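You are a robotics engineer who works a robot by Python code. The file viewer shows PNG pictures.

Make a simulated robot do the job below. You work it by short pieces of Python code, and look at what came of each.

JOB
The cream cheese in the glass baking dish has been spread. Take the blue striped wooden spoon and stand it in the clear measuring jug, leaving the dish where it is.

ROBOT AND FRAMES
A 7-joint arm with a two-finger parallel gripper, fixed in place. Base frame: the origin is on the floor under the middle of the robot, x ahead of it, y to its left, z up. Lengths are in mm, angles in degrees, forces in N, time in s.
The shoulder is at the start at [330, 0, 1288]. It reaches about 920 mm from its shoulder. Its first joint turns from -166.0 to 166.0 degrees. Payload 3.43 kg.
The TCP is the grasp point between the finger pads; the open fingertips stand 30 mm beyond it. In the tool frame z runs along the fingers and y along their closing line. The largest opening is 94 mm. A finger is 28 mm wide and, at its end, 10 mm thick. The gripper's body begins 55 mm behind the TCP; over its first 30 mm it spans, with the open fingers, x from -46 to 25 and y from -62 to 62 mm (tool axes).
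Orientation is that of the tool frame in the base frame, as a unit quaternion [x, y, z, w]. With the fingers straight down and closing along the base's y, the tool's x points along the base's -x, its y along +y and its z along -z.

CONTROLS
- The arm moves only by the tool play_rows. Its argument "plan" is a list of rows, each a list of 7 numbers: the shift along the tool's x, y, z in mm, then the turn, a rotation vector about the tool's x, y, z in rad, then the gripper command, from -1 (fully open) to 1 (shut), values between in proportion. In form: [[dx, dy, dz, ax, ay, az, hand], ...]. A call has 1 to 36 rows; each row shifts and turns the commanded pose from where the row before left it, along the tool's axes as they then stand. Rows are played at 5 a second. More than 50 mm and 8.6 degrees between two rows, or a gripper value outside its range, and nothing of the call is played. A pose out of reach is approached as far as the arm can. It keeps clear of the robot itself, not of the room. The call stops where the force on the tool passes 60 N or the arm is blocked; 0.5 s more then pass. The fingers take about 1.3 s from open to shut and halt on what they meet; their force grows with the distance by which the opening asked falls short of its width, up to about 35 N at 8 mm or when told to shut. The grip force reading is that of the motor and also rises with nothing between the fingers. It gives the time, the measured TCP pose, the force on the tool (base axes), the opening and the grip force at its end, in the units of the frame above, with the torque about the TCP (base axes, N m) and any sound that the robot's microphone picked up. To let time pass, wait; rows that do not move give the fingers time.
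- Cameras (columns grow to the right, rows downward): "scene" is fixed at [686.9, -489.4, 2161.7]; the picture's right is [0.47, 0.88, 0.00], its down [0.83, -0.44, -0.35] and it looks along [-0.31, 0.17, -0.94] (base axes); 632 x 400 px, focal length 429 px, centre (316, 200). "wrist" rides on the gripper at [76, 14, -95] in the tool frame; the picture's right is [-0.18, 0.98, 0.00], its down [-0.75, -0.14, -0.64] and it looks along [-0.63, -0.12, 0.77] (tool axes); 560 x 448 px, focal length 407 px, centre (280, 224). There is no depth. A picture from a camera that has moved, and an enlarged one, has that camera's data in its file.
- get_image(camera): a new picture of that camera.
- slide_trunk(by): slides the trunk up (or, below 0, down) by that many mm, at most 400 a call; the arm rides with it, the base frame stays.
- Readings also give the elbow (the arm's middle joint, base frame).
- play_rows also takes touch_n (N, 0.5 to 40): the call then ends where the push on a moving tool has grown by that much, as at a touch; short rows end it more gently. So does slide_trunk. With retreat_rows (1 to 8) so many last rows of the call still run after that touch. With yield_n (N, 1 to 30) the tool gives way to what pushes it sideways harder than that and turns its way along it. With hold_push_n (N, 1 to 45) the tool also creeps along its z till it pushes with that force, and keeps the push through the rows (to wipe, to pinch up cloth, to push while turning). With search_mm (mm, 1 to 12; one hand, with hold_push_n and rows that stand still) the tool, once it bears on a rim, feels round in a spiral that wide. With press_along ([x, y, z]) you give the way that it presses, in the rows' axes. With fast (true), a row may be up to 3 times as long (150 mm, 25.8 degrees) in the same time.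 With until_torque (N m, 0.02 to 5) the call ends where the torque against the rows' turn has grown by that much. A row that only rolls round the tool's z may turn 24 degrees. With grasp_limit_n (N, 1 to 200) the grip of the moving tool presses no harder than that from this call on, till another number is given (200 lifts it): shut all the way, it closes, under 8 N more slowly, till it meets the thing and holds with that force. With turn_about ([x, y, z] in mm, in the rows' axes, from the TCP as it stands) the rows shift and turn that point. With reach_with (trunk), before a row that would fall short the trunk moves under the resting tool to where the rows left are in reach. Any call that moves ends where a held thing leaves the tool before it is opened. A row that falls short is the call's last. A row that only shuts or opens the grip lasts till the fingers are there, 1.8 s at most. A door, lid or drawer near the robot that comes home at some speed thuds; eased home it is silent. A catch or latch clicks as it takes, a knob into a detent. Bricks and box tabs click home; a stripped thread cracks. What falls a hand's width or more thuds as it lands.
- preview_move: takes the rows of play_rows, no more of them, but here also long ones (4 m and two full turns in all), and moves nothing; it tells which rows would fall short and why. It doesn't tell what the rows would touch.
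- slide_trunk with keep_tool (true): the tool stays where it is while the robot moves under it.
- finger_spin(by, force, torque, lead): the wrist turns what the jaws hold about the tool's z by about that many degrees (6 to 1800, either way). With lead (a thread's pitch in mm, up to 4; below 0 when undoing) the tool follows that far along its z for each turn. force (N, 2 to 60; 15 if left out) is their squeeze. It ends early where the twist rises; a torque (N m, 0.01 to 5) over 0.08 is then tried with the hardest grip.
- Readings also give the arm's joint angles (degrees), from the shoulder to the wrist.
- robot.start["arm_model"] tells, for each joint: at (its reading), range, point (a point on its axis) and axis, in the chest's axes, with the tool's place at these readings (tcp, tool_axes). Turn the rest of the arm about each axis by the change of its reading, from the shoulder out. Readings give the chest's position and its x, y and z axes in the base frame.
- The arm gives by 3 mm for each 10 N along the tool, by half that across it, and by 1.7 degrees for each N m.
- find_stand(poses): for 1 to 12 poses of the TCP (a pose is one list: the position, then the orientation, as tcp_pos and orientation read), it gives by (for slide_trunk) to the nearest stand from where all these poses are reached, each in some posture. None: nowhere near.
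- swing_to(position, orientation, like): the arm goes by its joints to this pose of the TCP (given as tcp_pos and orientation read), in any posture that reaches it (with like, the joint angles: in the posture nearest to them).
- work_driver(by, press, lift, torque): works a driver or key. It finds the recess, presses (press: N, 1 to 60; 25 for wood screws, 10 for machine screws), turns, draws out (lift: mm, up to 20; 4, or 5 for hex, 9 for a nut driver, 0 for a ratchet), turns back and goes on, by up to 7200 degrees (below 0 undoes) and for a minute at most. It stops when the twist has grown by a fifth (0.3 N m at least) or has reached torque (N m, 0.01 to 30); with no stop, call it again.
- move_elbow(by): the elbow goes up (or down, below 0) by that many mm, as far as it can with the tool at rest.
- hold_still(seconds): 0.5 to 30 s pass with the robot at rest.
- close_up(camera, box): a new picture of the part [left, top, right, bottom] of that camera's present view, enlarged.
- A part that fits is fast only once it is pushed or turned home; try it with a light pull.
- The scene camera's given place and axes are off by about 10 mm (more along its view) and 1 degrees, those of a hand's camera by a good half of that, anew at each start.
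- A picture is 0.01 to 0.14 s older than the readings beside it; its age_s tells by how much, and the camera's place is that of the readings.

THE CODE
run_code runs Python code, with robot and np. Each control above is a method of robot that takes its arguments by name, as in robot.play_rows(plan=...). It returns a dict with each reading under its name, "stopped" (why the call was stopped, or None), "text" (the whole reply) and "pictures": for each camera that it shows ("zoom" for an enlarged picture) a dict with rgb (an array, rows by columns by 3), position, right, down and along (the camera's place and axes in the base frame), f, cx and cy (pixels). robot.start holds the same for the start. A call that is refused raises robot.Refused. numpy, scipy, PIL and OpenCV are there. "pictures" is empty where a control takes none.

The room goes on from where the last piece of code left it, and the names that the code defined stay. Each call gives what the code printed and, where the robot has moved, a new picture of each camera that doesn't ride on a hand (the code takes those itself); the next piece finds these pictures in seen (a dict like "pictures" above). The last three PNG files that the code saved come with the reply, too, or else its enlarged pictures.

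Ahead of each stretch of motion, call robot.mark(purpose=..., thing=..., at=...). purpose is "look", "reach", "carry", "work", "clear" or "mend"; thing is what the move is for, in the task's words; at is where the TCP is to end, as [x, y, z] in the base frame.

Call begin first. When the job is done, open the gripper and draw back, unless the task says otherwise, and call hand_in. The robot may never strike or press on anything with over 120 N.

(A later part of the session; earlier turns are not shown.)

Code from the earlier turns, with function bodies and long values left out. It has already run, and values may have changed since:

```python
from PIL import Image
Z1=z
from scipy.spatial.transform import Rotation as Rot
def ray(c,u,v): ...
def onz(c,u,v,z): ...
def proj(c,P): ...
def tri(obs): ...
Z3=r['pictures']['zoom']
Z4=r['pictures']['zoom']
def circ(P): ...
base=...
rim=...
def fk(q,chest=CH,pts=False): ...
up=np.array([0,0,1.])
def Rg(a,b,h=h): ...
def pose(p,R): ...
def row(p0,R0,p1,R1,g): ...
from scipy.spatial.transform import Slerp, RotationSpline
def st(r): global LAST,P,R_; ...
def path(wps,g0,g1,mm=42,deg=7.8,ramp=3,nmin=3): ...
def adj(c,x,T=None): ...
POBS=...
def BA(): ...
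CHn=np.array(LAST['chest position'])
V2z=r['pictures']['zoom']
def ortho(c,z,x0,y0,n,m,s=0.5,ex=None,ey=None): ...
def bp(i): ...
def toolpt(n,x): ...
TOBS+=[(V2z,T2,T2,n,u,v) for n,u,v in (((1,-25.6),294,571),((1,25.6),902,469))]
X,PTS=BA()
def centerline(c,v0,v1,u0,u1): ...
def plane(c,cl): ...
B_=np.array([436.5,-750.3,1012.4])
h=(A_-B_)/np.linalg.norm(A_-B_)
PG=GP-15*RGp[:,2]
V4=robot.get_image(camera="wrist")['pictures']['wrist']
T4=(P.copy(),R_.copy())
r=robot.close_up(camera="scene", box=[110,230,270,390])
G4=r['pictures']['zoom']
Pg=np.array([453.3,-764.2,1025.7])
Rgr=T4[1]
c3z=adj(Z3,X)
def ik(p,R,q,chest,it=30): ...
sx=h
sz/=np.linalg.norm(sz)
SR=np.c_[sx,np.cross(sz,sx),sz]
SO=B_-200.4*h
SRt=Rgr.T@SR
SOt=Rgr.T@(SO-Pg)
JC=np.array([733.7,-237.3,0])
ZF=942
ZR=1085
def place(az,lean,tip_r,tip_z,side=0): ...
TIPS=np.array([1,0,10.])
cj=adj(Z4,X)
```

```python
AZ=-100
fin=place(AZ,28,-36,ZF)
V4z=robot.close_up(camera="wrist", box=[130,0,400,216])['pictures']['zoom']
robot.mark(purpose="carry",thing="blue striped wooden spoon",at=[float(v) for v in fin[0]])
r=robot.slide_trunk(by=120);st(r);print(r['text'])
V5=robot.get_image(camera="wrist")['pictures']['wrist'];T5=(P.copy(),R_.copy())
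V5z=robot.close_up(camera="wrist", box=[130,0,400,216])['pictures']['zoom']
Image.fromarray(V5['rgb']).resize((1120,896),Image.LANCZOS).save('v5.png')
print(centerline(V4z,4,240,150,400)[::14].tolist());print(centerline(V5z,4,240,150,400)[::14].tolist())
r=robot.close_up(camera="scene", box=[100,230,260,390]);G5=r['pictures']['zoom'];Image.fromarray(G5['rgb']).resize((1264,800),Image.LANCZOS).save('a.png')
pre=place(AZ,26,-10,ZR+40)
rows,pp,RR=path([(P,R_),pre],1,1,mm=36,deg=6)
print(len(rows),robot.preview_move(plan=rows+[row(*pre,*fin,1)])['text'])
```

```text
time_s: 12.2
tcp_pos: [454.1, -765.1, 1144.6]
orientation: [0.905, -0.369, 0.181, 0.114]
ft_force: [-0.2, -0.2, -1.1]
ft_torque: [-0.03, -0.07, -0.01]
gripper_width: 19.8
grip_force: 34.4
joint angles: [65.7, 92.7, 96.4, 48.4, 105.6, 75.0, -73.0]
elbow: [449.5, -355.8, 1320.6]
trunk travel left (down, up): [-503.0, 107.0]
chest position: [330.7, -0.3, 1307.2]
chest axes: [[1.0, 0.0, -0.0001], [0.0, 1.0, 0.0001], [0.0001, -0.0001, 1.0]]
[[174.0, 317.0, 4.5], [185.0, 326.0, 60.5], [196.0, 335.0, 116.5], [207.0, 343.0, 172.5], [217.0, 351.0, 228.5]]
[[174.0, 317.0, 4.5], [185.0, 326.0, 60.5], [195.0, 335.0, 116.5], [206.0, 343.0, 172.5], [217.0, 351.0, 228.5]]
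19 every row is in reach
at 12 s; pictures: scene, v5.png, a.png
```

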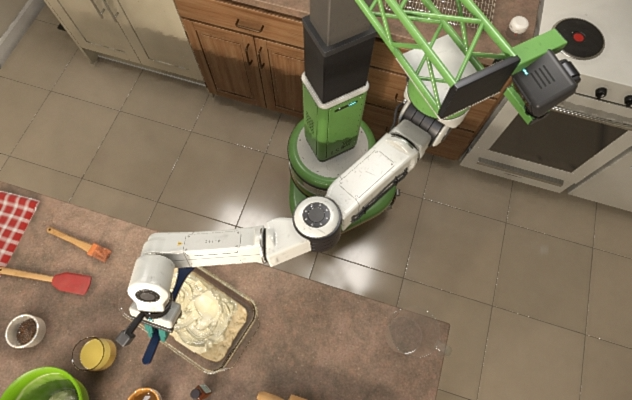

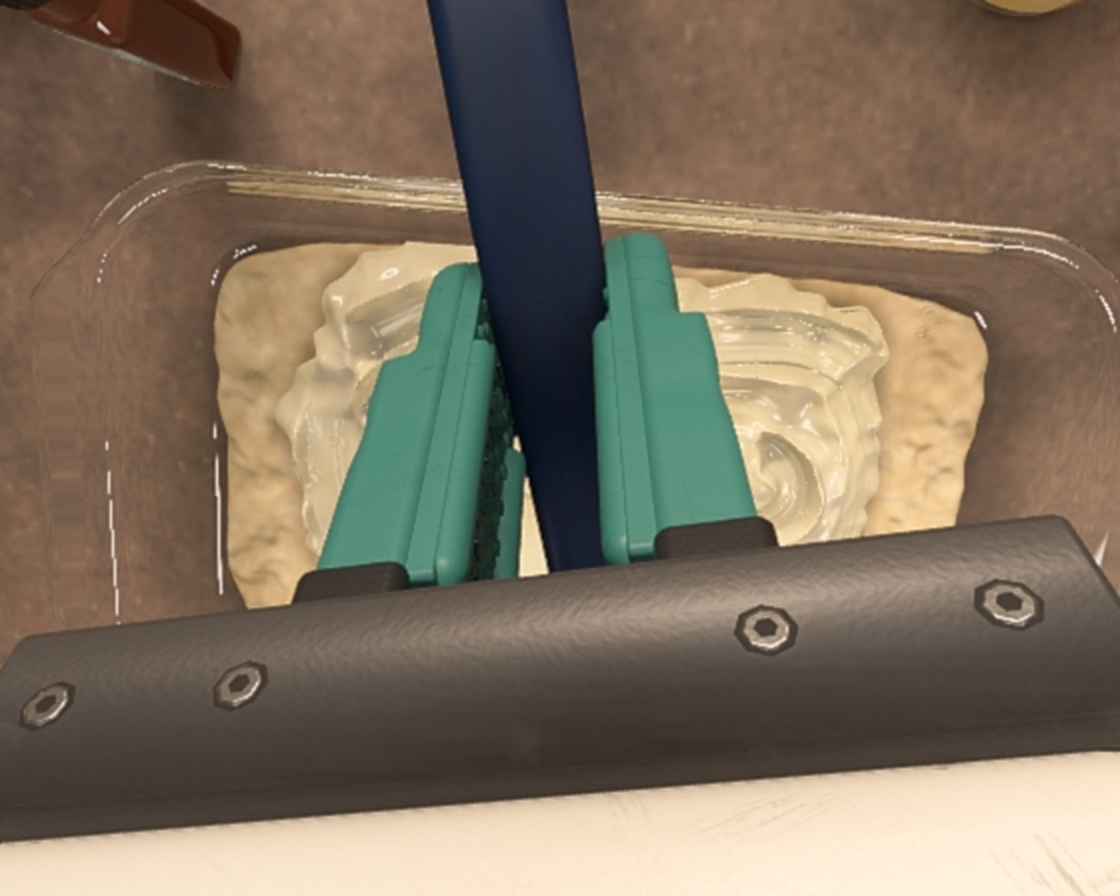

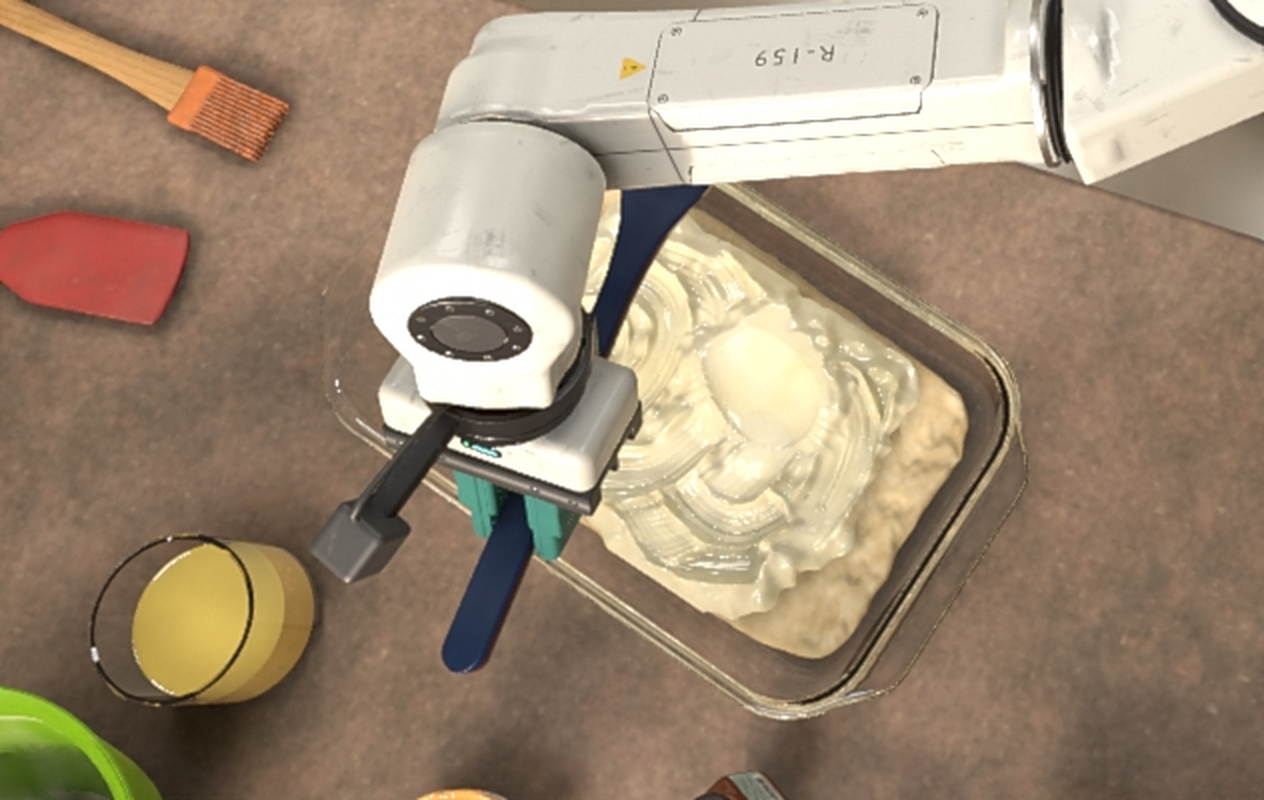

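```python
def sp(p,R,loc): return p+R@(SOt+SRt@np.array(loc,float))
Rm=Slerp([0,1],Rot.from_matrix([R_,pre[1]]))(0.5).as_matrix()
rows,pp,RR=path([(P,R_),((P+pre[0])/2+22*up,Rm),pre],1,1,mm=34,deg=5.5)
print(np.array([sp(p,R,TIPS) for p,R in zip(pp,RR)])[::2])
pv=robot.preview_move(plan=rows+[row(*pre,*fin,1)])['text'];print(len(rows),pv)
if 'every row is in reach' in pv:
    robot.mark(purpose="carry",thing="blue striped wooden spoon",at=[float(v) for v in fin[0]])
    r=robot.play_rows(plan=rows);st(r);print(r['text'])
    print(pre[0],np.degrees(Rot.from_matrix(R_.T@pre[1]).as_rotvec()))
    V6=robot.get_image(camera="wrist")['pictures']['wrist'];T6=(P.copy(),R_.copy())
    Image.fromarray(V6['rgb']).resize((1120,896),Image.LANCZOS).save('v6.png')
    r=robot.close_up(camera="scene", box=[350,290,510,400]);G6=r['pictures']['zoom'];Image.fromarray(G6['rgb']).resize((1264,800),Image.LANCZOS).save('a.png')
```

```text
[[ 296.7 -609.8 1141.9]
 [ 314.  -585.7 1142.7]
 [ 355.5 -531.9 1143.6]
 [ 404.8 -475.1 1143.5]
 [ 455.9 -423.2 1142. ]
 [ 508.3 -375.9 1139.1]
 [ 562.5 -333.5 1133.9]
 [ 616.9 -296.  1128.7]
 [ 670.6 -263.  1125.1]
 [ 716.3 -237.5 1124.4]
 [ 735.4 -227.5 1125. ]]
20 every row is in reach
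time_s: 16.7
tcp_pos: [718.6, -318.9, 1326.4]
orientation: [-0.452, 0.559, -0.418, -0.556]
ft_force: [1.1, -0.8, -1.4]
ft_torque: [0.01, 0.04, 0.0]
gripper_width: 19.8
grip_force: 34.6
joint angles: [-37.1, 108.2, 106.8, 121.4, 132.9, -31.7, -47.2]
elbow: [634.8, 186.7, 1412.8]
joints allow a turn about the tool's z of: [240.0, -20.0]
trunk travel left (down, up): [-503.0, 107.0]
chest position: [330.1, 1.2, 1306.8]
chest axes: [[1.0, 0.0001, -0.0002], [-0.0001, 1.0, 0.0], [0.0002, 0.0, 1.0]]
[ 721.2 -320.2 1325.2] [0.1 0.5 0.2]
at 17 s; pictures: scene, v6.png, a.png
```

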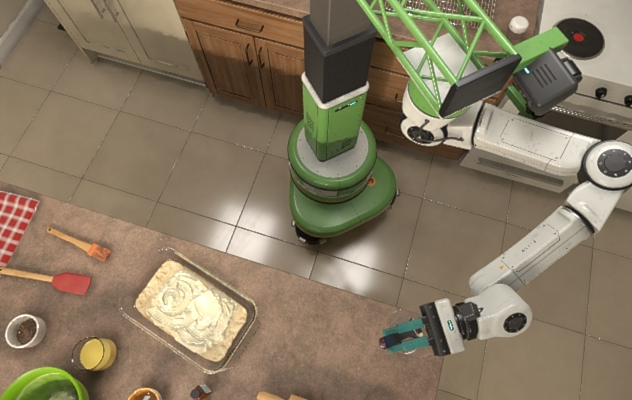

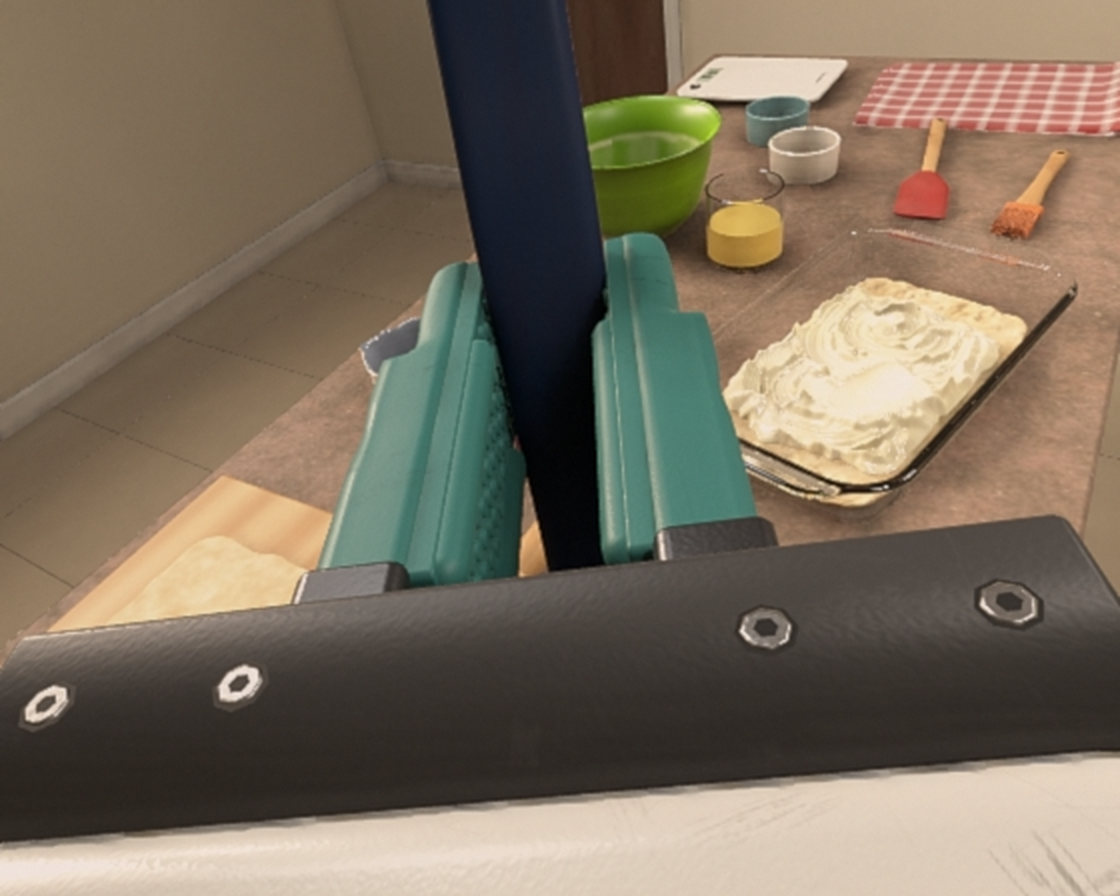

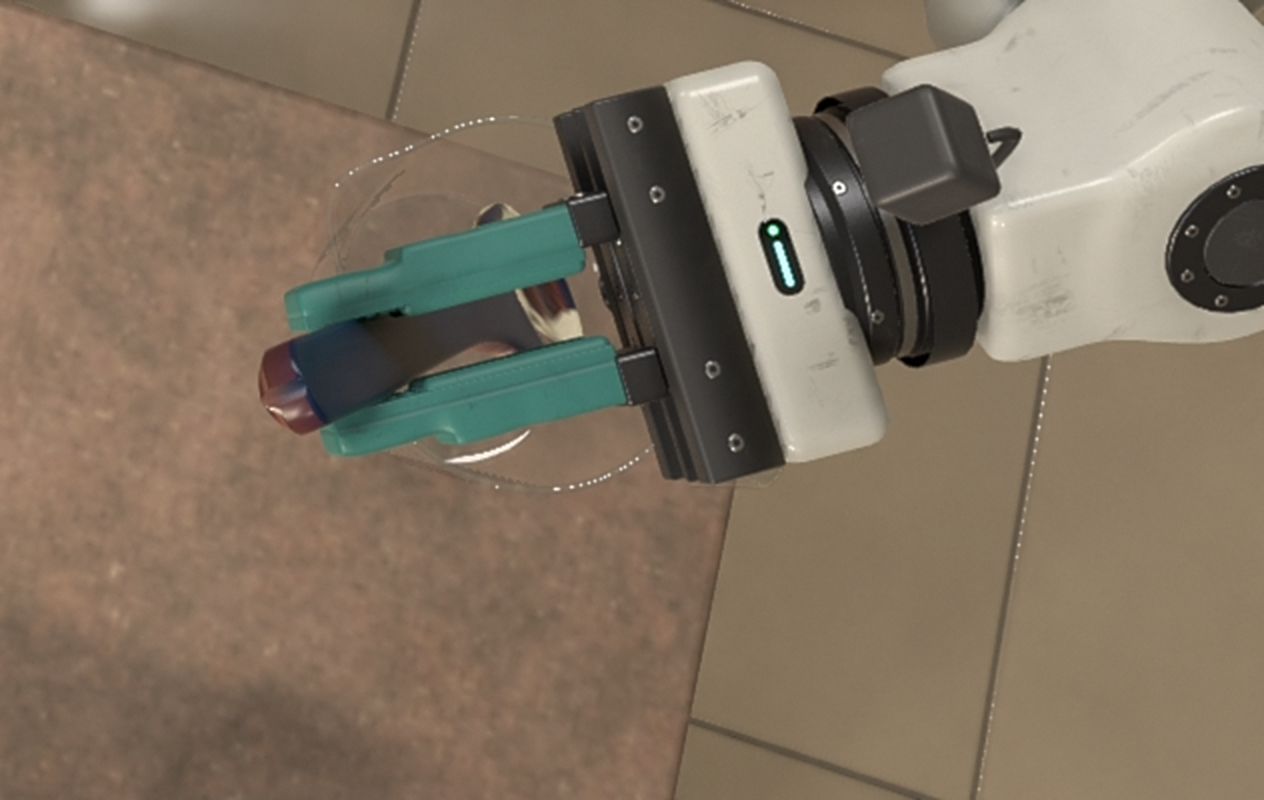

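```python
r=robot.close_up(camera="scene", box=[0,185,130,305]);Z7=r['pictures']['zoom'];Image.fromarray(Z7['rgb']).resize((1264,800),Image.LANCZOS).save('a.png')
r=robot.close_up(camera="wrist", box=[410,20,560,140]);V6z=r['pictures']['zoom'];Image.fromarray(V6z['rgb']).resize((1120,896),Image.LANCZOS).save('b.png')
print(R_.T@(V6['position']-P))
TOBS=[t for t in TOBS if t[0] is not V2z]
TOBS+=[(G6,None,T6,n,u,v) for n,u,v in (('a',736,442),('b',713,369),('c',657,194),('d',635,124))]
X,PTS=BA()
r=robot.close_up(camera="scene", box=[372,305,445,365]);G7=r['pictures']['zoom']
from PIL import ImageDraw
def overlay(c,pts,fn):
    im=Image.fromarray(c['rgb']).resize((1264,800),Image.LANCZOS);d=ImageDraw.Draw(im)
    for Q,col in pts:
        u,v=2*proj(adj(c,X),Q);d.ellipse([u-3,v-3,u+3,v+3],fill=col)
    im.save(fn)
overlay(G7,[(sp(P,R_,TIPS),'red'),(sp(P,R_,(1,0,0)),'orange'),(sp(P,R_,(1,0,20)),'orange'),(sp(P,R_,(306,0,0)),'yellow'),(sp(P,R_,(45,28.5,5)),'lime'),(sp(P,R_,(45,-28.5,5)),'lime'),(sp(P,R_,(150,0,0)),'cyan')],'c.png')
```

```text
[ 74.8  12.8 -94.4]
cam [0.77, 8.4, -1.77, 0.07, 0.29, 0.64, -0.58, 2.0, -7.14, 0.23, 0.35, -0.41, 13.26, 23.8, -62.21, 38.97, 21.35] 
sd [3.16, 2.34, 1.62, 0.12, 0.19, 0.08, 0.52, 0.35, 0.68, 0.13, 0.16, 0.18, 0.27, 0.45, 0.59, 0.32, 0.22] 
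res [ 0.1  1.1 -0.1  0.1  0.4  0.8 -0.1  0.4 -1.4  0.5  0.7 -0.8 -0.1 -0.5
 -0.1 -0.3 -1.1 -0.3 -1.5 -0.2 -0.   0.4  0.3  0.1  0.7  0.4  0.1 -0.3
 -1.6  0.8 -1.4  1.2 -1.5  1.2 -0.4  0.9  1.6 -1.4  0.9  0.1  0.6 -0.1
 -0.3 -0.2  0.  -0.   0.8 -0.9  1.8  0.3  0.6  0.2  0.9 -0.   0.7 -0.2
 -0.4 -0.2 -0.5 -0.5 -0.1 -0.2 -0.1 -0.2 -1.4  0.5 -0.4  0.8 -0.  -0.1
  1.6  0.3 -0.9 -0.2 -0.   0.1  2.3  0.1 -0.9  0.1 -0.6 -0.5  0.8 -0.3
 -1.6  0.1 -0.1  1.1  1.5 -0.3 -0.5  0.9  0.8 -0.5  0.2 -1.6  0.1  0.2
  0.2 -0.1  1.4  1.6 -0.7 -1.   0.3 -0.5  0.  -0.5]
end [ 510.9 -824.7 1013.2] [0.8 1.  3.1]
cream1 [ 513.4 -754.   961.1] [0.7 0.6 2.5]
cream2 [ 524.4 -741.5  960. ] [0.8 0.6 2.3]
cream3 [ 400.8 -820.6  966.4] [1.3 1.3 5.6]
cream4 [ 364.5 -831.9  968.2] [2.3 1.9 6.8]
cream5 [ 350.2 -823.1  975.8] [1.7 1.1 4.2]
bottle [ 597.5 -758.8  949.8] [0.9 0.7 1.9]
dishh [ 597.7 -672.4 1002.1] [0.9 0.7 1.7]
at 17 s; pictures: a.png, b.png, c.png
```

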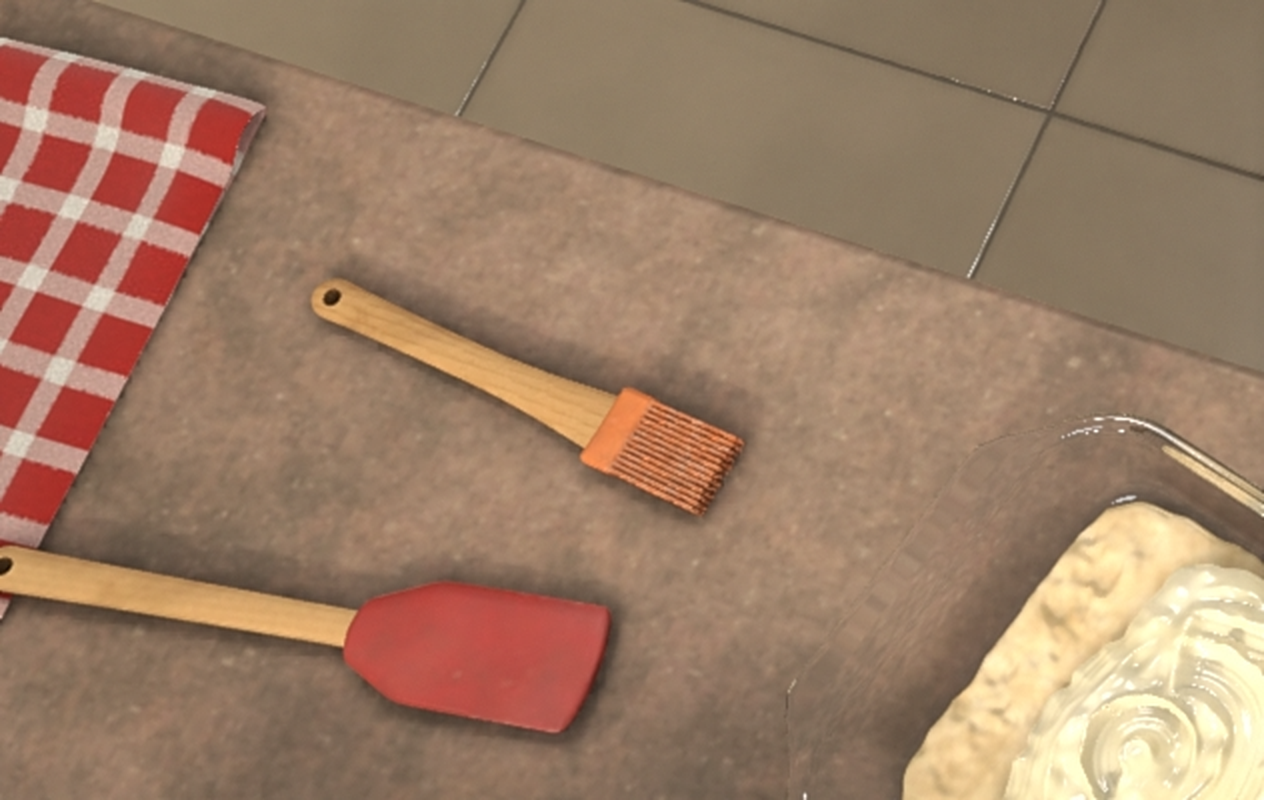

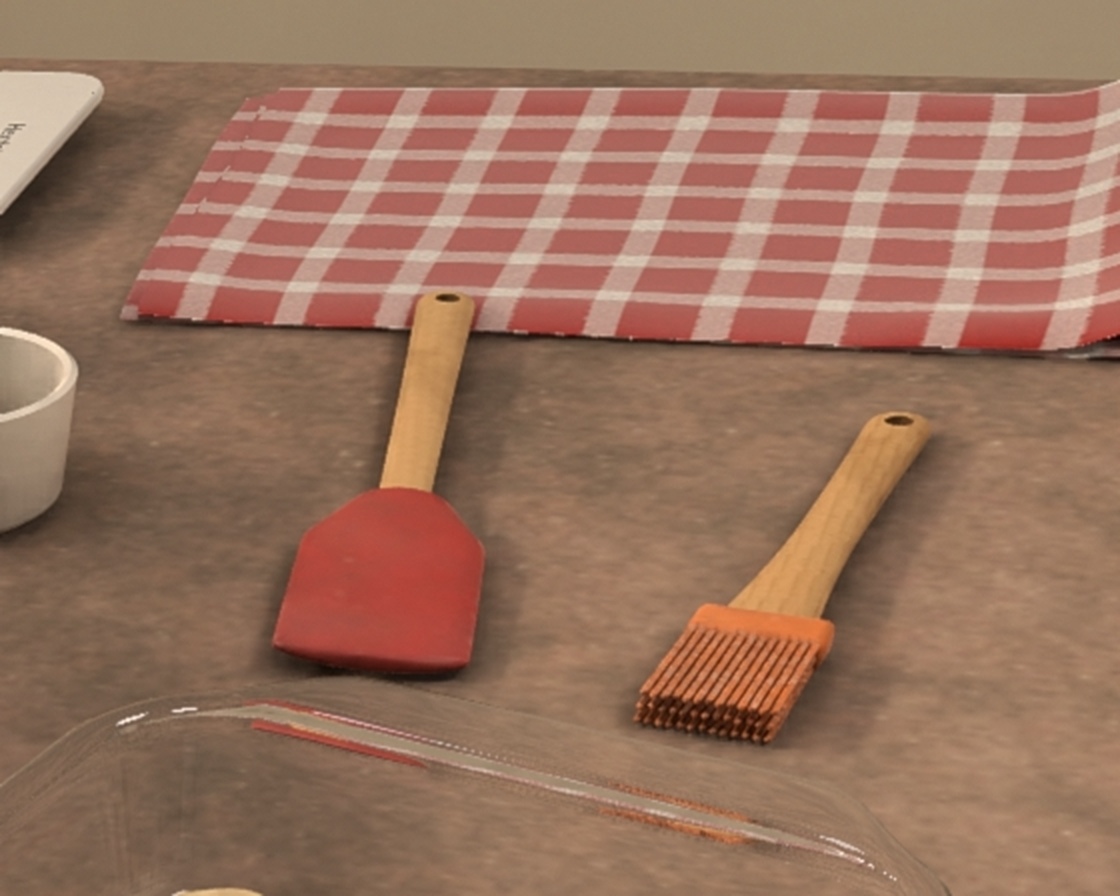

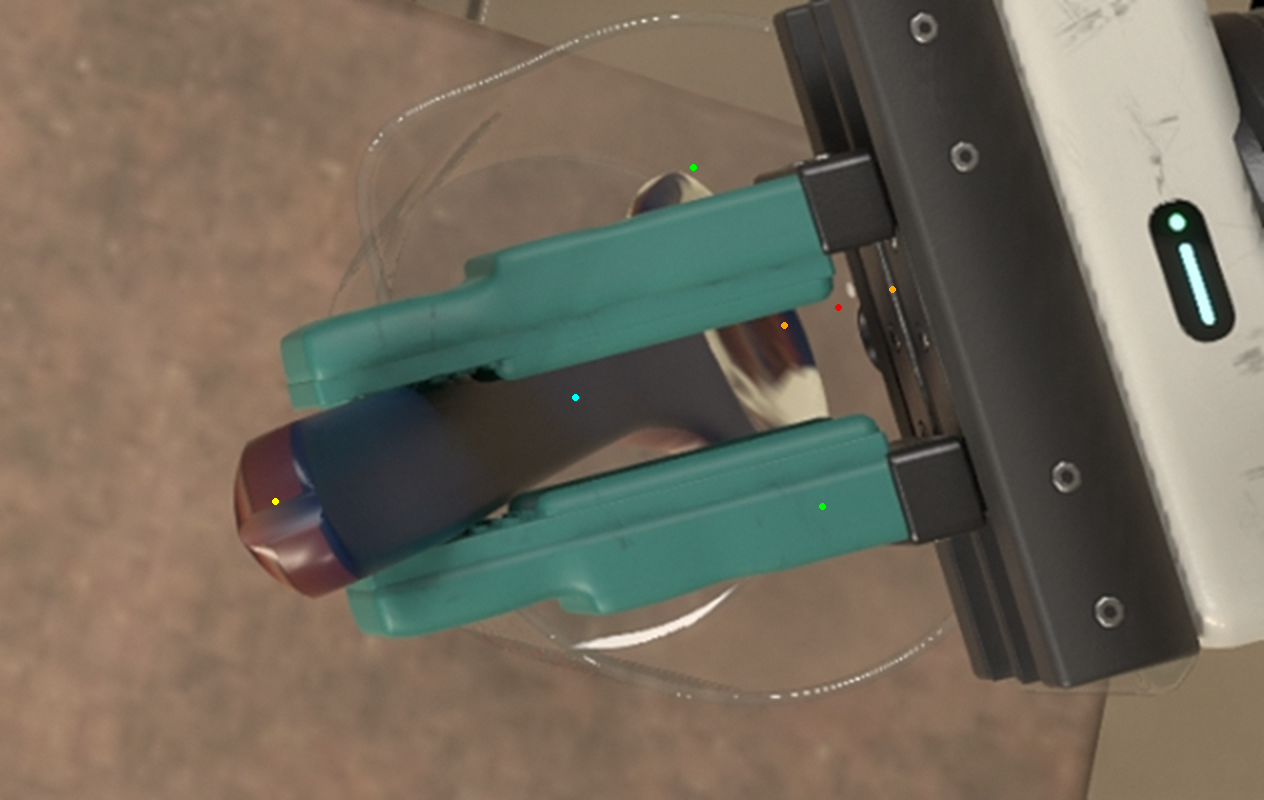

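```python
POBS['bhole']=[(Z7,None,331,297),(V6z,T6,899,420)]
POBS['shole']=[(Z7,None,4,566),(V6z,T6,448,298)]
POBS['spat1']=[(Z7,None,564,731),(V6z,T6,274,644)]
POBS['spat2']=[(Z7,None,609,606),(V6z,T6,469,664)]
POBS['speck']=[(Z7,None,229,269),(V6z,T6,852,391)]
POBS['speck2']=[(Z7,None,286,668),(V6z,T6,358,464)]
X,PTS=BA()
cj=adj(Z4,X)
for z in (935,940,945,950): print(z,circ([onz(cj,u,v,z) for u,v in base]))
for z in (1070,1080,1090,1100,1110): print(z,circ([onz(cj,u,v,z) for u,v in rim]))
for z in (940,945):
    print('outer',circ([onz(cj,u,v,z) for u,v in base[[0,1,2,12]]]),'inner',circ([onz(cj,u,v,z+4) for u,v in base[3:12]]))
```

```text
cam [-1.78, 5.95, -0.96, 0.19, 0.14, 0.57, -0.77, 2.48, -6.84, 0.43, 0.33, -0.2, 13.21, 23.52, -61.88, 39.1, 21.43] 
sd [2.83, 1.86, 1.56, 0.09, 0.17, 0.07, 0.5, 0.2, 0.63, 0.07, 0.16, 0.13, 0.3, 0.43, 0.57, 0.3, 0.2] 
res [-0.2  0.7 -0.1  0.2  0.2  0.7 -0.2  0.5 -1.4  0.9  0.7 -0.4  0.4 -0.4
  0.4 -0.5 -0.3 -0.7 -0.6 -0.7  0.   0.3 -0.1  0.1  0.2  0.6  0.  -0.2
 -1.7  1.  -1.1  1.5 -1.2  1.5 -0.3  1.2  1.4 -1.7  0.8  0.   0.6 -0.2
 -0.2 -0.4  0.2 -0.2  0.6 -0.9  1.4  0.3  0.8  0.4  1.   0.1  0.6 -0.
 -0.5 -0.3 -0.6 -0.5 -0.3 -0.3 -0.3 -0.4 -1.2  0.5 -0.4  0.8 -0.   0.
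  2.2  0.2 -1.  -0.1 -0.   0.2  2.9  0.  -0.9  0.2 -0.5 -0.3  1.1 -0.4
 -1.7  0.3  0.   1.2  1.9 -0.4 -0.4  1.   0.9 -0.2  0.4 -1.8  0.   0.3
  0.1 -0.1  1.9  1.6 -0.9 -0.9  0.2 -0.4  0.  -0.4  0.  -0.2 -0.4 -0.
  0.  -0.2 -0.4 -0.   0.  -0.1 -0.2  0.   0.  -0.1 -0.2 -0.  -0.1  0.6
  9.1  0.1  0.  -0.5 -3.1  0. ]
end [ 511.2 -824.  1013.7] [0.8 0.8 3. ]
cream1 [ 513.9 -753.5  961.4] [0.7 0.6 2.6]
cream2 [ 524.9 -741.   960.2] [0.7 0.6 2.3]
cream3 [ 401.5 -819.7  967. ] [1.4 1.3 5.9]
cream4 [ 365. -831.  968.] [2.5 2.  7.6]
cream5 [ 351.  -822.2  976. ] [1.6 1.  4.3]
bottle [ 597.9 -758.3  950.3] [0.9 0.7 1.9]
dishh [ 598.1 -672.  1003.3] [0.9 0.7 1.6]
bhole [   -1.5 -1006.2   951.7] [3.7 2.9 5.3]
shole [   53.9 -1160.    954.1] [3.5 3.7 5.7]
spat1 [ 230.4 -969.9  952.1] [2.3 2.3 4.7]
spat2 [ 186.2 -939.6  947.5] [2.5 2.2 4.7]
speck [  -44.1 -1050.7   935.3] [4.2 3.4 5.7]
speck2 [  151.  -1065.5   952.8] [2.8 2.9 5.2]
935 (array([ 731.9, -236.2]), np.float64(49.388946436413), np.float64(0.7424073615913848))
940 (array([ 731.7, -237.2]), np.float64(49.18748105374265), np.float64(0.7393789636605923))
945 (array([ 731.5, -238.2]), np.float64(48.986015671089504), np.float64(0.7363505657297956))
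950 (array([ 731.3, -239.2]), np.float64(48.784550288427525), np.float64(0.7333221677990106))
1070 (array([ 732.7, -232.8]), np.float64(59.81696260670438), np.float64(0.203571062873047))
1080 (array([ 732.2, -235.1]), np.float64(59.268556829042176), np.float64(0.20170471021691103))
1090 (array([ 731.8, -237.4]), np.float64(58.720151051387674), np.float64(0.1998383575607947))
1100 (array([ 731.4, -239.7]), np.float64(58.17174527374409), np.float64(0.19797200490466196))
1110 (array([ 730.9, -242. ]), np.float64(57.62333949608042), np.float64(0.19610565224851875))
outer (array([ 731.6, -241.7]), np.float64(45.971515007995315), np.float64(0.31677635309935254)) inner (array([ 731.8, -236.7]), np.float64(48.28401912948064), np.float64(0.25769819600456645))
outer (array([ 731.4, -242.6]), np.float64(45.78322179480033), np.float64(0.3154788792731957)) inner (array([ 731.6, -237.7]), np.float64(48.08560406135452), np.float64(0.2566392285441681))
at 17 s; pictures: none, as the robot has not moved
```

```python
JC=np.array([731.7,-237.5,0]);ZF=944;ZR=1090;TIPS=np.array([1,0,4.])
fin=place(AZ,28.3,-39,ZF);low=place(AZ,28.3,-39,ZF+11)
Pc=V6['position']-R_@np.array([76.8,14,-94.5]);print(P,Pc)
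rows,pp,RR=path([((P+Pc)/2,R_),low],1,1,mm=22,deg=5,ramp=3)
pv=robot.preview_move(plan=rows)['text'];print(len(rows),pv)
if 'every row is in reach' in pv:
    robot.mark(purpose="carry",thing="blue striped wooden spoon",at=[float(v) for v in fin[0]])
    r=robot.play_rows(plan=rows);st(r);print(r['text'])
    print(low[0],np.degrees(Rot.from_matrix(R_.T@low[1]).as_rotvec()),sp(P,R_,TIPS)-JC)
    V7=robot.get_image(camera="wrist")['pictures']['wrist'];T7=(P.copy(),R_.copy())
    print(V7['position']-R_@np.array([76.8,14,-94.5]))
    V7z=robot.close_up(camera="wrist", box=[130,0,400,216])['pictures']['zoom'];print(centerline(V7z,4,240,150,400)[::14].tolist())
    G8=robot.close_up(camera="scene", box=[360,295,470,375])['pictures']['zoom']
    ang=np.radians(np.arange(0,360,15))
    overlay(G8,[(sp(P,R_,TIPS),'red')]+[(JC+[58.7*np.cos(a),58.7*np.sin(a),ZR],'yellow') for a in ang]+[(JC+[48*np.cos(a),48*np.sin(a),ZF],'cyan') for a in ang],'c.png')
    Image.fromarray(V7['rgb']).save('v7.png')
```

```text
[ 718.6 -318.9 1326.4] [ 719.7 -319.2 1324.4]
11 every row is in reach
time_s: 19.5
tcp_pos: [723.8, -298.0, 1156.9]
orientation: [-0.458, 0.566, -0.414, -0.546]
ft_force: [-0.4, -1.9, 6.7]
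ft_torque: [0.2, 0.0, -0.04]
gripper_width: 19.8
grip_force: 34.8
joint angles: [-34.7, 94.5, 123.8, 116.4, 139.3, -34.3, -32.8]
elbow: [652.6, 184.8, 1319.2]
joints allow a turn about the tool's z of: [220.0, -160.0]
trunk travel left (down, up): [-503.0, 107.0]
chest position: [330.7, 0.6, 1307.8]
chest axes: [[1.0, -0.0002, 0.0], [0.0002, 1.0, 0.0], [0.0, 0.0, 1.0]]
[ 723.8 -294.5 1154.1] [-0.1 -0.2 -0.1] [  6.9  34.1 957.4]
[ 724.  -298.7 1155.3]
[[173.0, 350.0, 4.5], [184.0, 400.0, 60.5], [195.0, 353.0, 116.5], [205.0, 400.0, 172.5], [150.0, 352.0, 228.5]]
at 19 s; pictures: scene, c.png, v7.png
```

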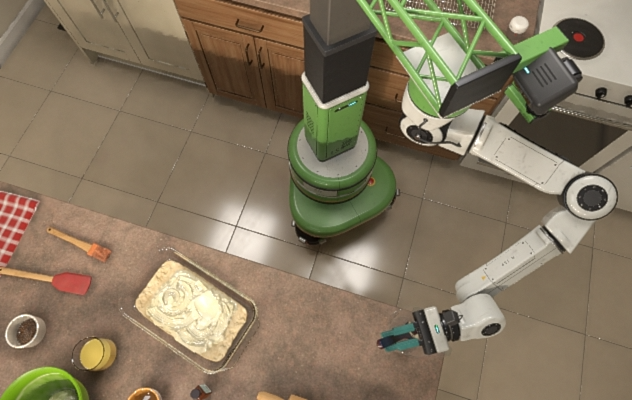

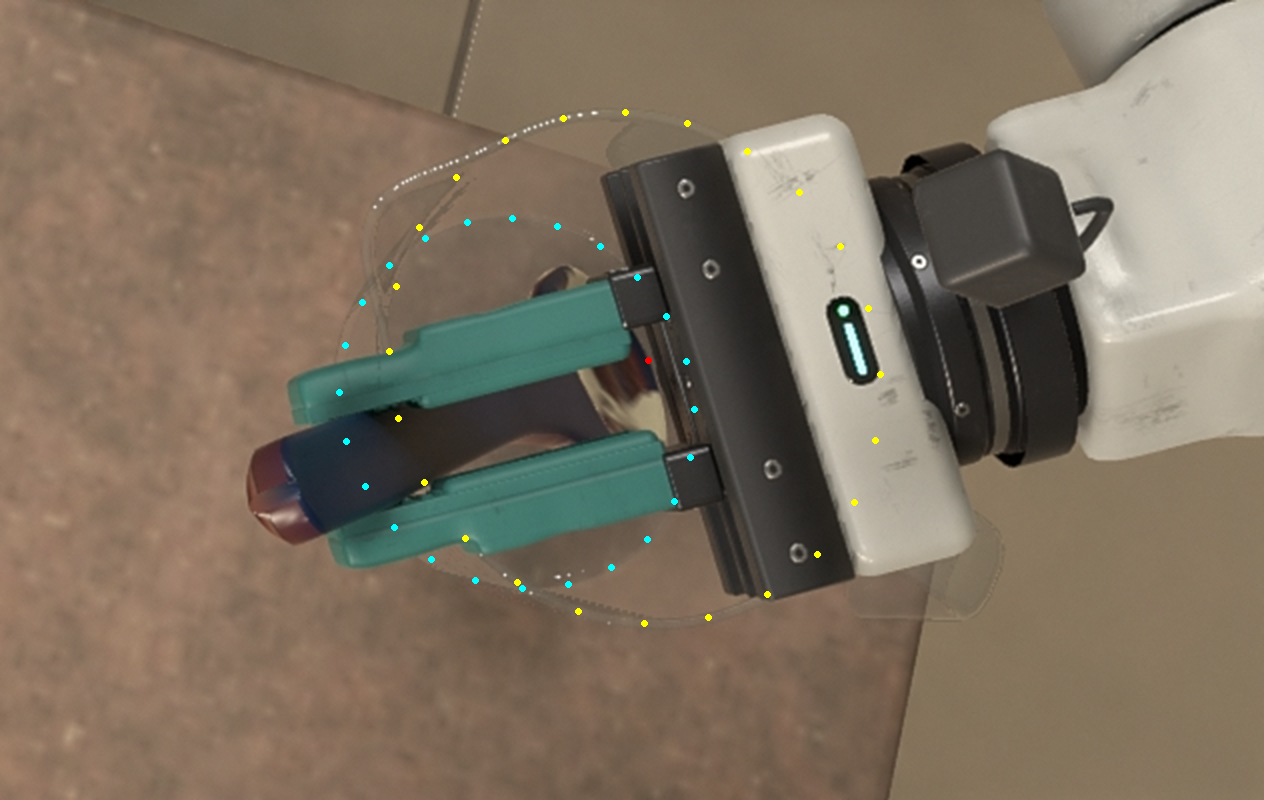

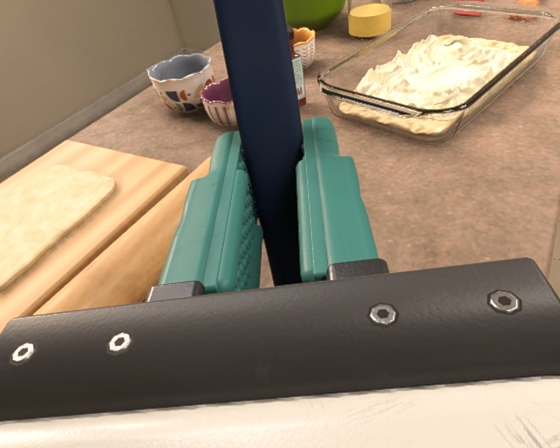

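```python
r=robot.hold_still(seconds=0.5);print(r['text'])
F=np.array(r['ft_force'])+[0,0,0.6];Tq=np.array(r['ft_torque'])
for nm,Q in (('tip',sp(P,R_,TIPS)),('handle on rim',sp(P,R_,(165,0,-5))),('flange',P+R_@np.array([-40,0,-120]))):
    print(nm,np.round(np.cross((Q-P)/1000,F)+np.cross((sp(P,R_,(130,0,0))-P)/1000,[0,0,-0.6]),2).tolist(),Tq.tolist())
Z8=robot.close_up(camera="scene", box=[375,297,460,367])['pictures']['zoom']
im=Z8['rgb'].astype(float);m=Z4['rgb'].mean((0,1));im=np.clip((im-m)*3+128,0,255).astype(np.uint8)
im=Image.fromarray(im).resize((1264,800),Image.LANCZOS);d=ImageDraw.Draw(im)
for u,v in 2*np.r_[base,rim]: d.ellipse([u-3,v-3,u+3,v+3],fill='red')
im.save('a.png')
```

```text
time_s: 20.0
tcp_pos: [724.0, -297.7, 1156.9]
orientation: [-0.458, 0.565, -0.415, -0.547]
ft_force: [-0.1, -3.2, 7.3]
mean force: [-0.35, -2.12, 6.95]
ft_torque: [0.21, -0.06, -0.03]
gripper_width: 19.8
grip_force: 34.8
joint angles: [-34.7, 94.5, 123.7, 116.4, 139.3, -34.2, -32.8]
elbow: [652.6, 184.8, 1319.2]
trunk travel left (down, up): [-503.0, 107.0]
chest position: [330.7, 0.7, 1307.8]
chest axes: [[1.0, 0.0, 0.0], [0.0, 1.0, 0.0], [0.0, 0.0, 1.0]]
tip [0.09, -0.09, -0.04] [0.21, -0.06, -0.03]
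handle on rim [-0.12, 0.01, 0.0] [0.21, -0.06, -0.03]
flange [0.82, -0.22, -0.08] [0.21, -0.06, -0.03]
at 20 s; pictures: scene, a.png
```

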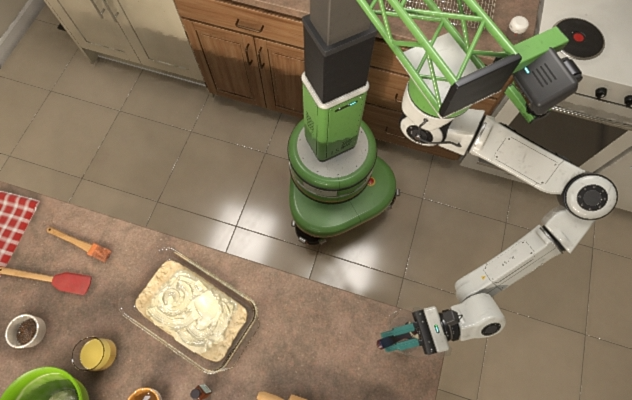

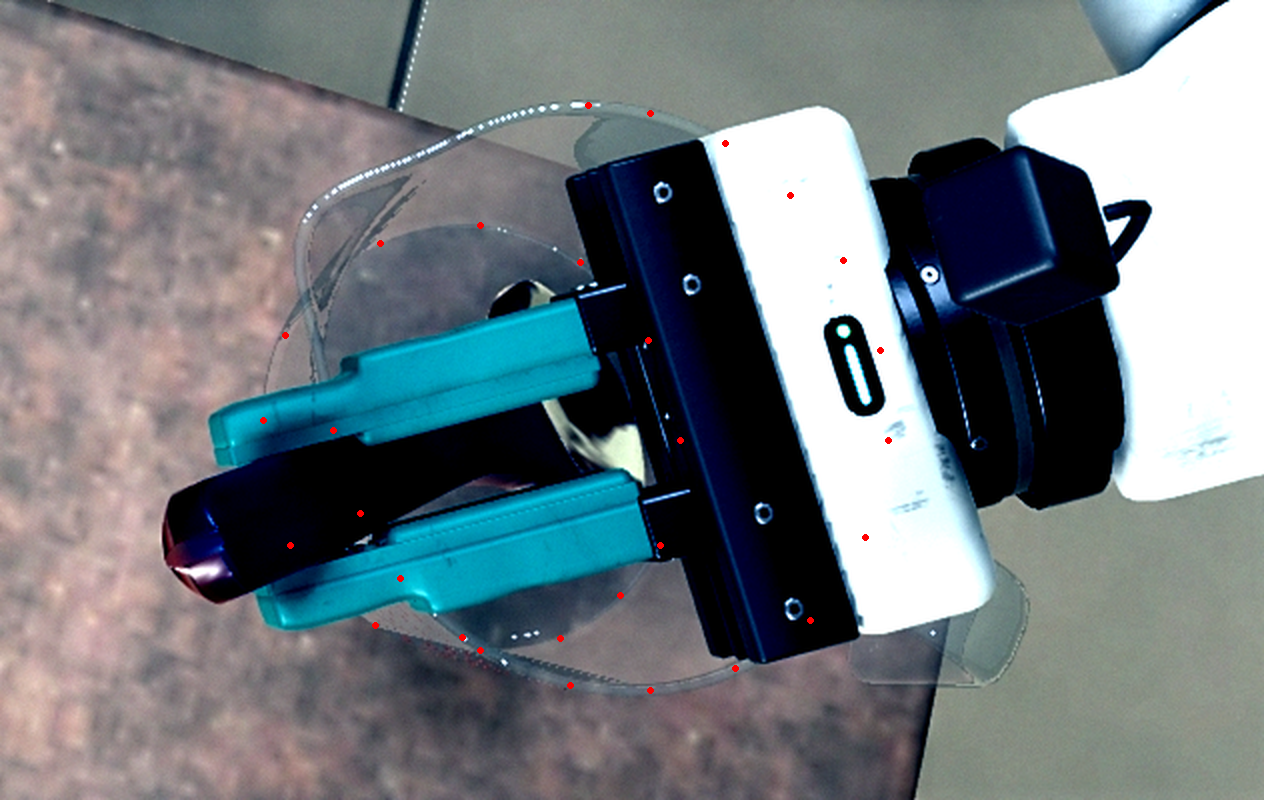

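```python
robot.mark(purpose="clear",thing="blue striped wooden spoon",at=[float(v) for v in P])
r=robot.play_rows(plan=[[1,0,0,0,0,0,0.5],[0,0,0,0,0,0,0.4],[0,0,0,0,0,0,0.0]]);st(r);print(r['text'])
V8=robot.get_image(camera="wrist")['pictures']['wrist'];Image.fromarray(V8['rgb']).save('v8.png')
G9=robot.close_up(camera="scene", box=[360,295,470,375])['pictures']['zoom']
overlay(G9,[(sp(P,R_,TIPS),'red')]+[(JC+[58.7*np.cos(a),58.7*np.sin(a),ZR],'yellow') for a in ang]+[(JC+[48*np.cos(a),48*np.sin(a),ZF],'cyan') for a in ang],'c.png')
```

```text
time_s: 21.2
tcp_pos: [725.3, -295.0, 1155.9]
orientation: [-0.456, 0.567, -0.417, -0.545]
ft_force: [0.2, 0.3, 0.4]
mean force: [-0.02, 0.35, 0.18]
ft_torque: [-0.01, 0.01, 0.02]
gripper_width: 47.0
grip_force: 0.1
joint angles: [-34.8, 94.4, 123.9, 116.2, 139.5, -34.5, -32.4]
elbow: [650.9, 183.9, 1316.3]
joints allow a turn about the tool's z of: [220.0, -160.0]
trunk travel left (down, up): [-503.0, 107.0]
chest position: [330.9, 0.8, 1307.7]
chest axes: [[1.0, 0.0, -0.0002], [0.0, 1.0, 0.0], [0.0002, 0.0, 1.0]]
at 21 s; pictures: scene, v8.png, c.png
```

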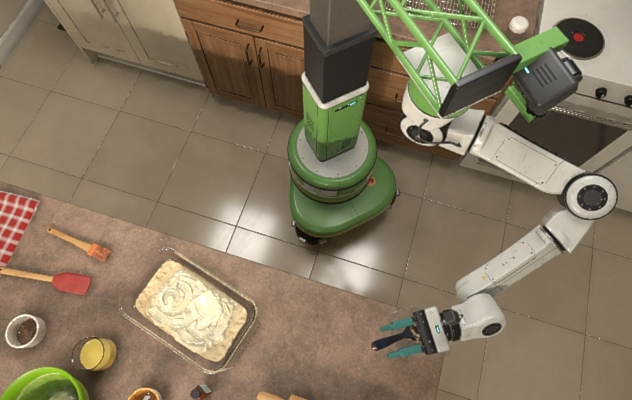

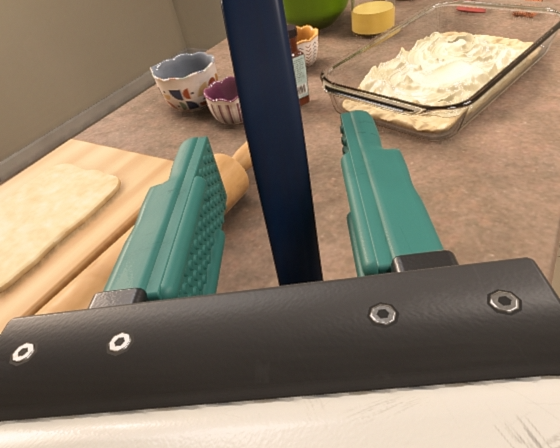

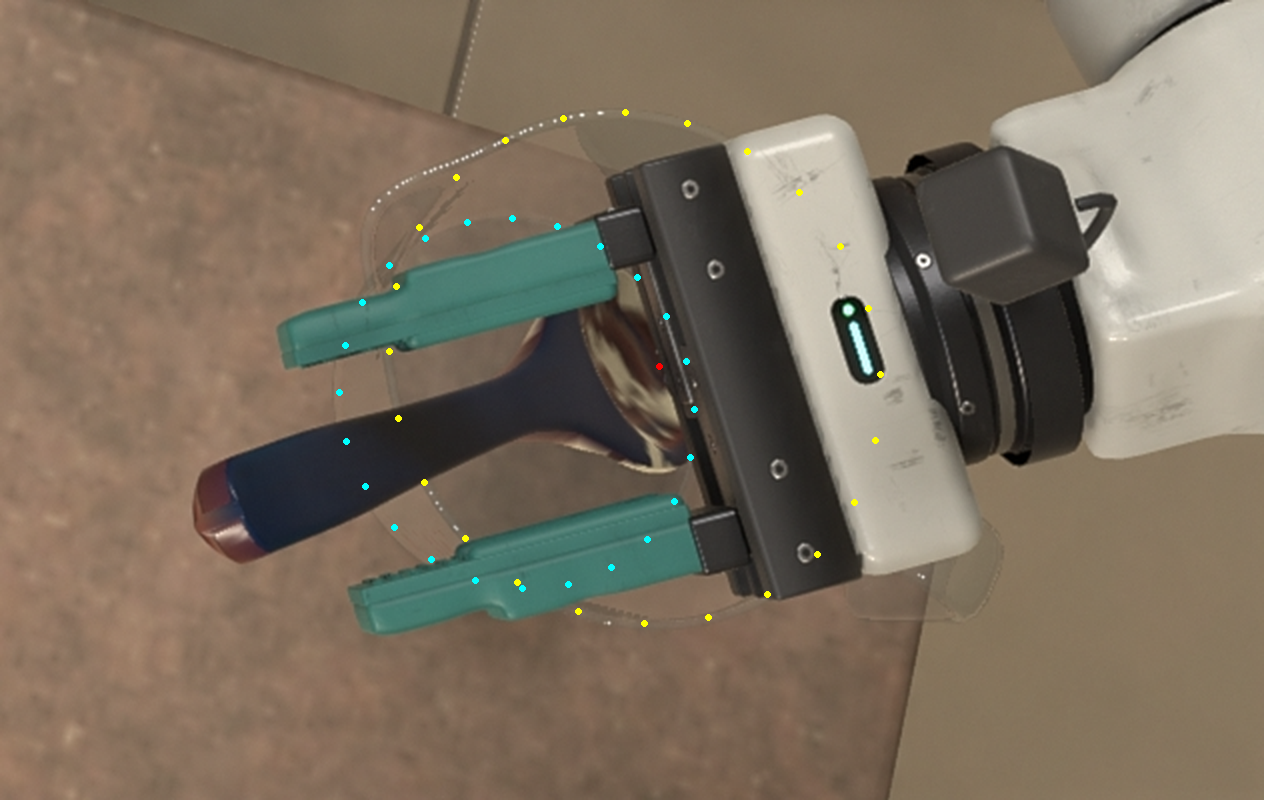

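```python
PE=P-150*R_[:,2]+100*up
rows,pp,RR=path([(P,R_),(PE,R_)],0,-1,mm=36,ramp=2)
pv=robot.preview_move(plan=rows)['text'];print(len(rows),pv)
if 'every row is in reach' in pv:
    robot.mark(purpose="clear",thing="blue striped wooden spoon",at=[float(v) for v in PE])
    r=robot.play_rows(plan=rows);st(r);print(r['text'])
    Za=robot.close_up(camera="scene", box=[360,295,470,375])['pictures']['zoom']
    robot.hold_still(seconds=2)
    V9=robot.get_image(camera="wrist")['pictures']['wrist'];Image.fromarray(V9['rgb']).resize((1120,896),Image.LANCZOS).save('v9.png')
    G10=robot.close_up(camera="scene", box=[360,295,470,375])['pictures']['zoom']
    print('changed px',(np.abs(Za['rgb'].astype(int)-G10['rgb']).max(2)>40).sum())
    overlay(G10,[(JC+[58.7*np.cos(a),58.7*np.sin(a),ZR],'yellow') for a in ang],'c.png')
    Zd=robot.close_up(camera="scene", box=[110,230,270,390])['pictures']['zoom']
    Image.fromarray(np.hstack([Z1['rgb'],Zd['rgb']])).save('d.png')
```

```text
8 would fall short: row 6, 7, 8 (row 6: the arm would meet the robot's body; short by 23.0 mm and 0.0 degrees; another posture of the arm reaches the last pose; with reach_with the robot looks for a place from which the rows are in reach)
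at 21 s; pictures: scene
```

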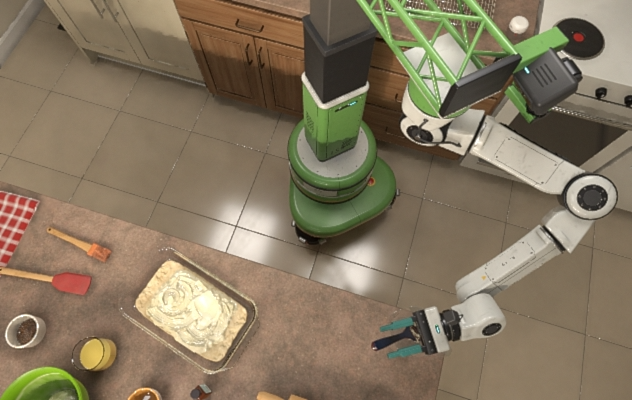

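```python
for bk,u,ox in ((90,120,0),(110,120,0),(120,110,40),(140,100,60),(140,60,40),(160,110,70)):
    PE=P-bk*R_[:,2]+u*up+np.array([ox,0,0])
    rows,pp,RR=path([(P,R_),(P-45*R_[:,2]+35*up+np.array([ox*0.08,0,0]),R_),(PE,R_)],0,-1,mm=36,ramp=2)
    print(bk,u,ox,len(rows),robot.preview_move(plan=rows)['text'][:110])
```

```text
90 120 0 7 would fall short: row 6, 7 (row 6: the arm would meet the robot's body; short by 11.0 mm and 0.0 degrees; anot
110 120 0 7 would fall short: row 5, 6, 7 (row 5: the arm would meet the robot's body; short by 11.0 mm and 0.0 degrees; a
120 110 40 8 would fall short: row 7, 8 (row 7: the arm would meet the robot's body; short by 4.0 mm and 0.0 degrees; anoth
140 100 60 8 every row is in reach
140 60 40 7 every row is in reach
160 110 70 9 every row is in reach
at 21 s; pictures: scene
```

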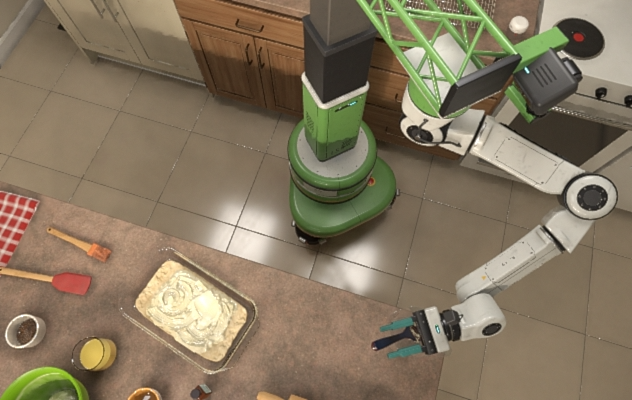

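```python
PE=P-165*R_[:,2]+70*up+np.array([65,0,0])
rows,pp,RR=path([(P,R_),(P-45*R_[:,2]+28*up+np.array([5,0,0]),R_),(PE,R_)],0,-1,mm=36,ramp=2)
pv=robot.preview_move(plan=rows)['text'];print(len(rows),pv,(pp-P)@R_)
if 'every row is in reach' in pv:
    robot.mark(purpose="clear",thing="blue striped wooden spoon",at=[float(v) for v in PE])
    r=robot.play_rows(plan=rows);st(r);print(r['text'])
    Za=robot.close_up(camera="scene", box=[360,295,470,375])['pictures']['zoom']
    robot.hold_still(seconds=1.5)
    V9=robot.get_image(camera="wrist")['pictures']['wrist'];Image.fromarray(V9['rgb']).resize((1120,896),Image.LANCZOS).save('v9.png')
    G10=robot.close_up(camera="scene", box=[360,295,470,375])['pictures']['zoom']
    print('changed px',(np.abs(Za['rgb'].astype(int)-G10['rgb']).max(2)>40)[:,:450].sum())
    overlay(G10,[(JC+[58.7*np.cos(a),58.7*np.sin(a),ZR],'yellow') for a in ang],'c.png')
    Zd=robot.close_up(camera="scene", box=[110,230,270,390])['pictures']['zoom']
    Image.fromarray(np.hstack([Z1['rgb'],Zd['rgb']])).save('d.png')
```

```text
8 every row is in reach [[   0.     0.     0. ]
 [   6.2   -0.4  -10. ]
 [  18.2   -1.8  -30. ]
 [  34.    -6.8  -60.3]
 [  46.3  -16.4  -91. ]
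 [  55.9  -29.4 -122. ]
 [  63.6  -44.9 -153.2]
 [  68.2  -55.9 -174.1]
 [  70.5  -61.4 -184.5]]
time_s: 23.2
tcp_pos: [829.9, -134.2, 1233.2]
orientation: [-0.458, 0.565, -0.417, -0.545]
ft_force: [0.4, -0.5, 0.2]
ft_torque: [-0.02, -0.03, -0.01]
gripper_width: 94.2
grip_force: 0.1
joint angles: [-41.4, 109.7, 132.0, 97.2, 143.7, -68.0, -47.4]
elbow: [616.3, 215.1, 1408.3]
joints allow a turn about the tool's z of: [0.0, -30.0]
trunk travel left (down, up): [-503.0, 107.0]
chest position: [330.9, -0.3, 1306.7]
chest axes: [[1.0, 0.0, -0.0003], [0.0, 1.0, -0.0001], [0.0003, 0.0001, 1.0]]
changed px 0
at 25 s; pictures: scene, v9.png, c.png, d.png
```

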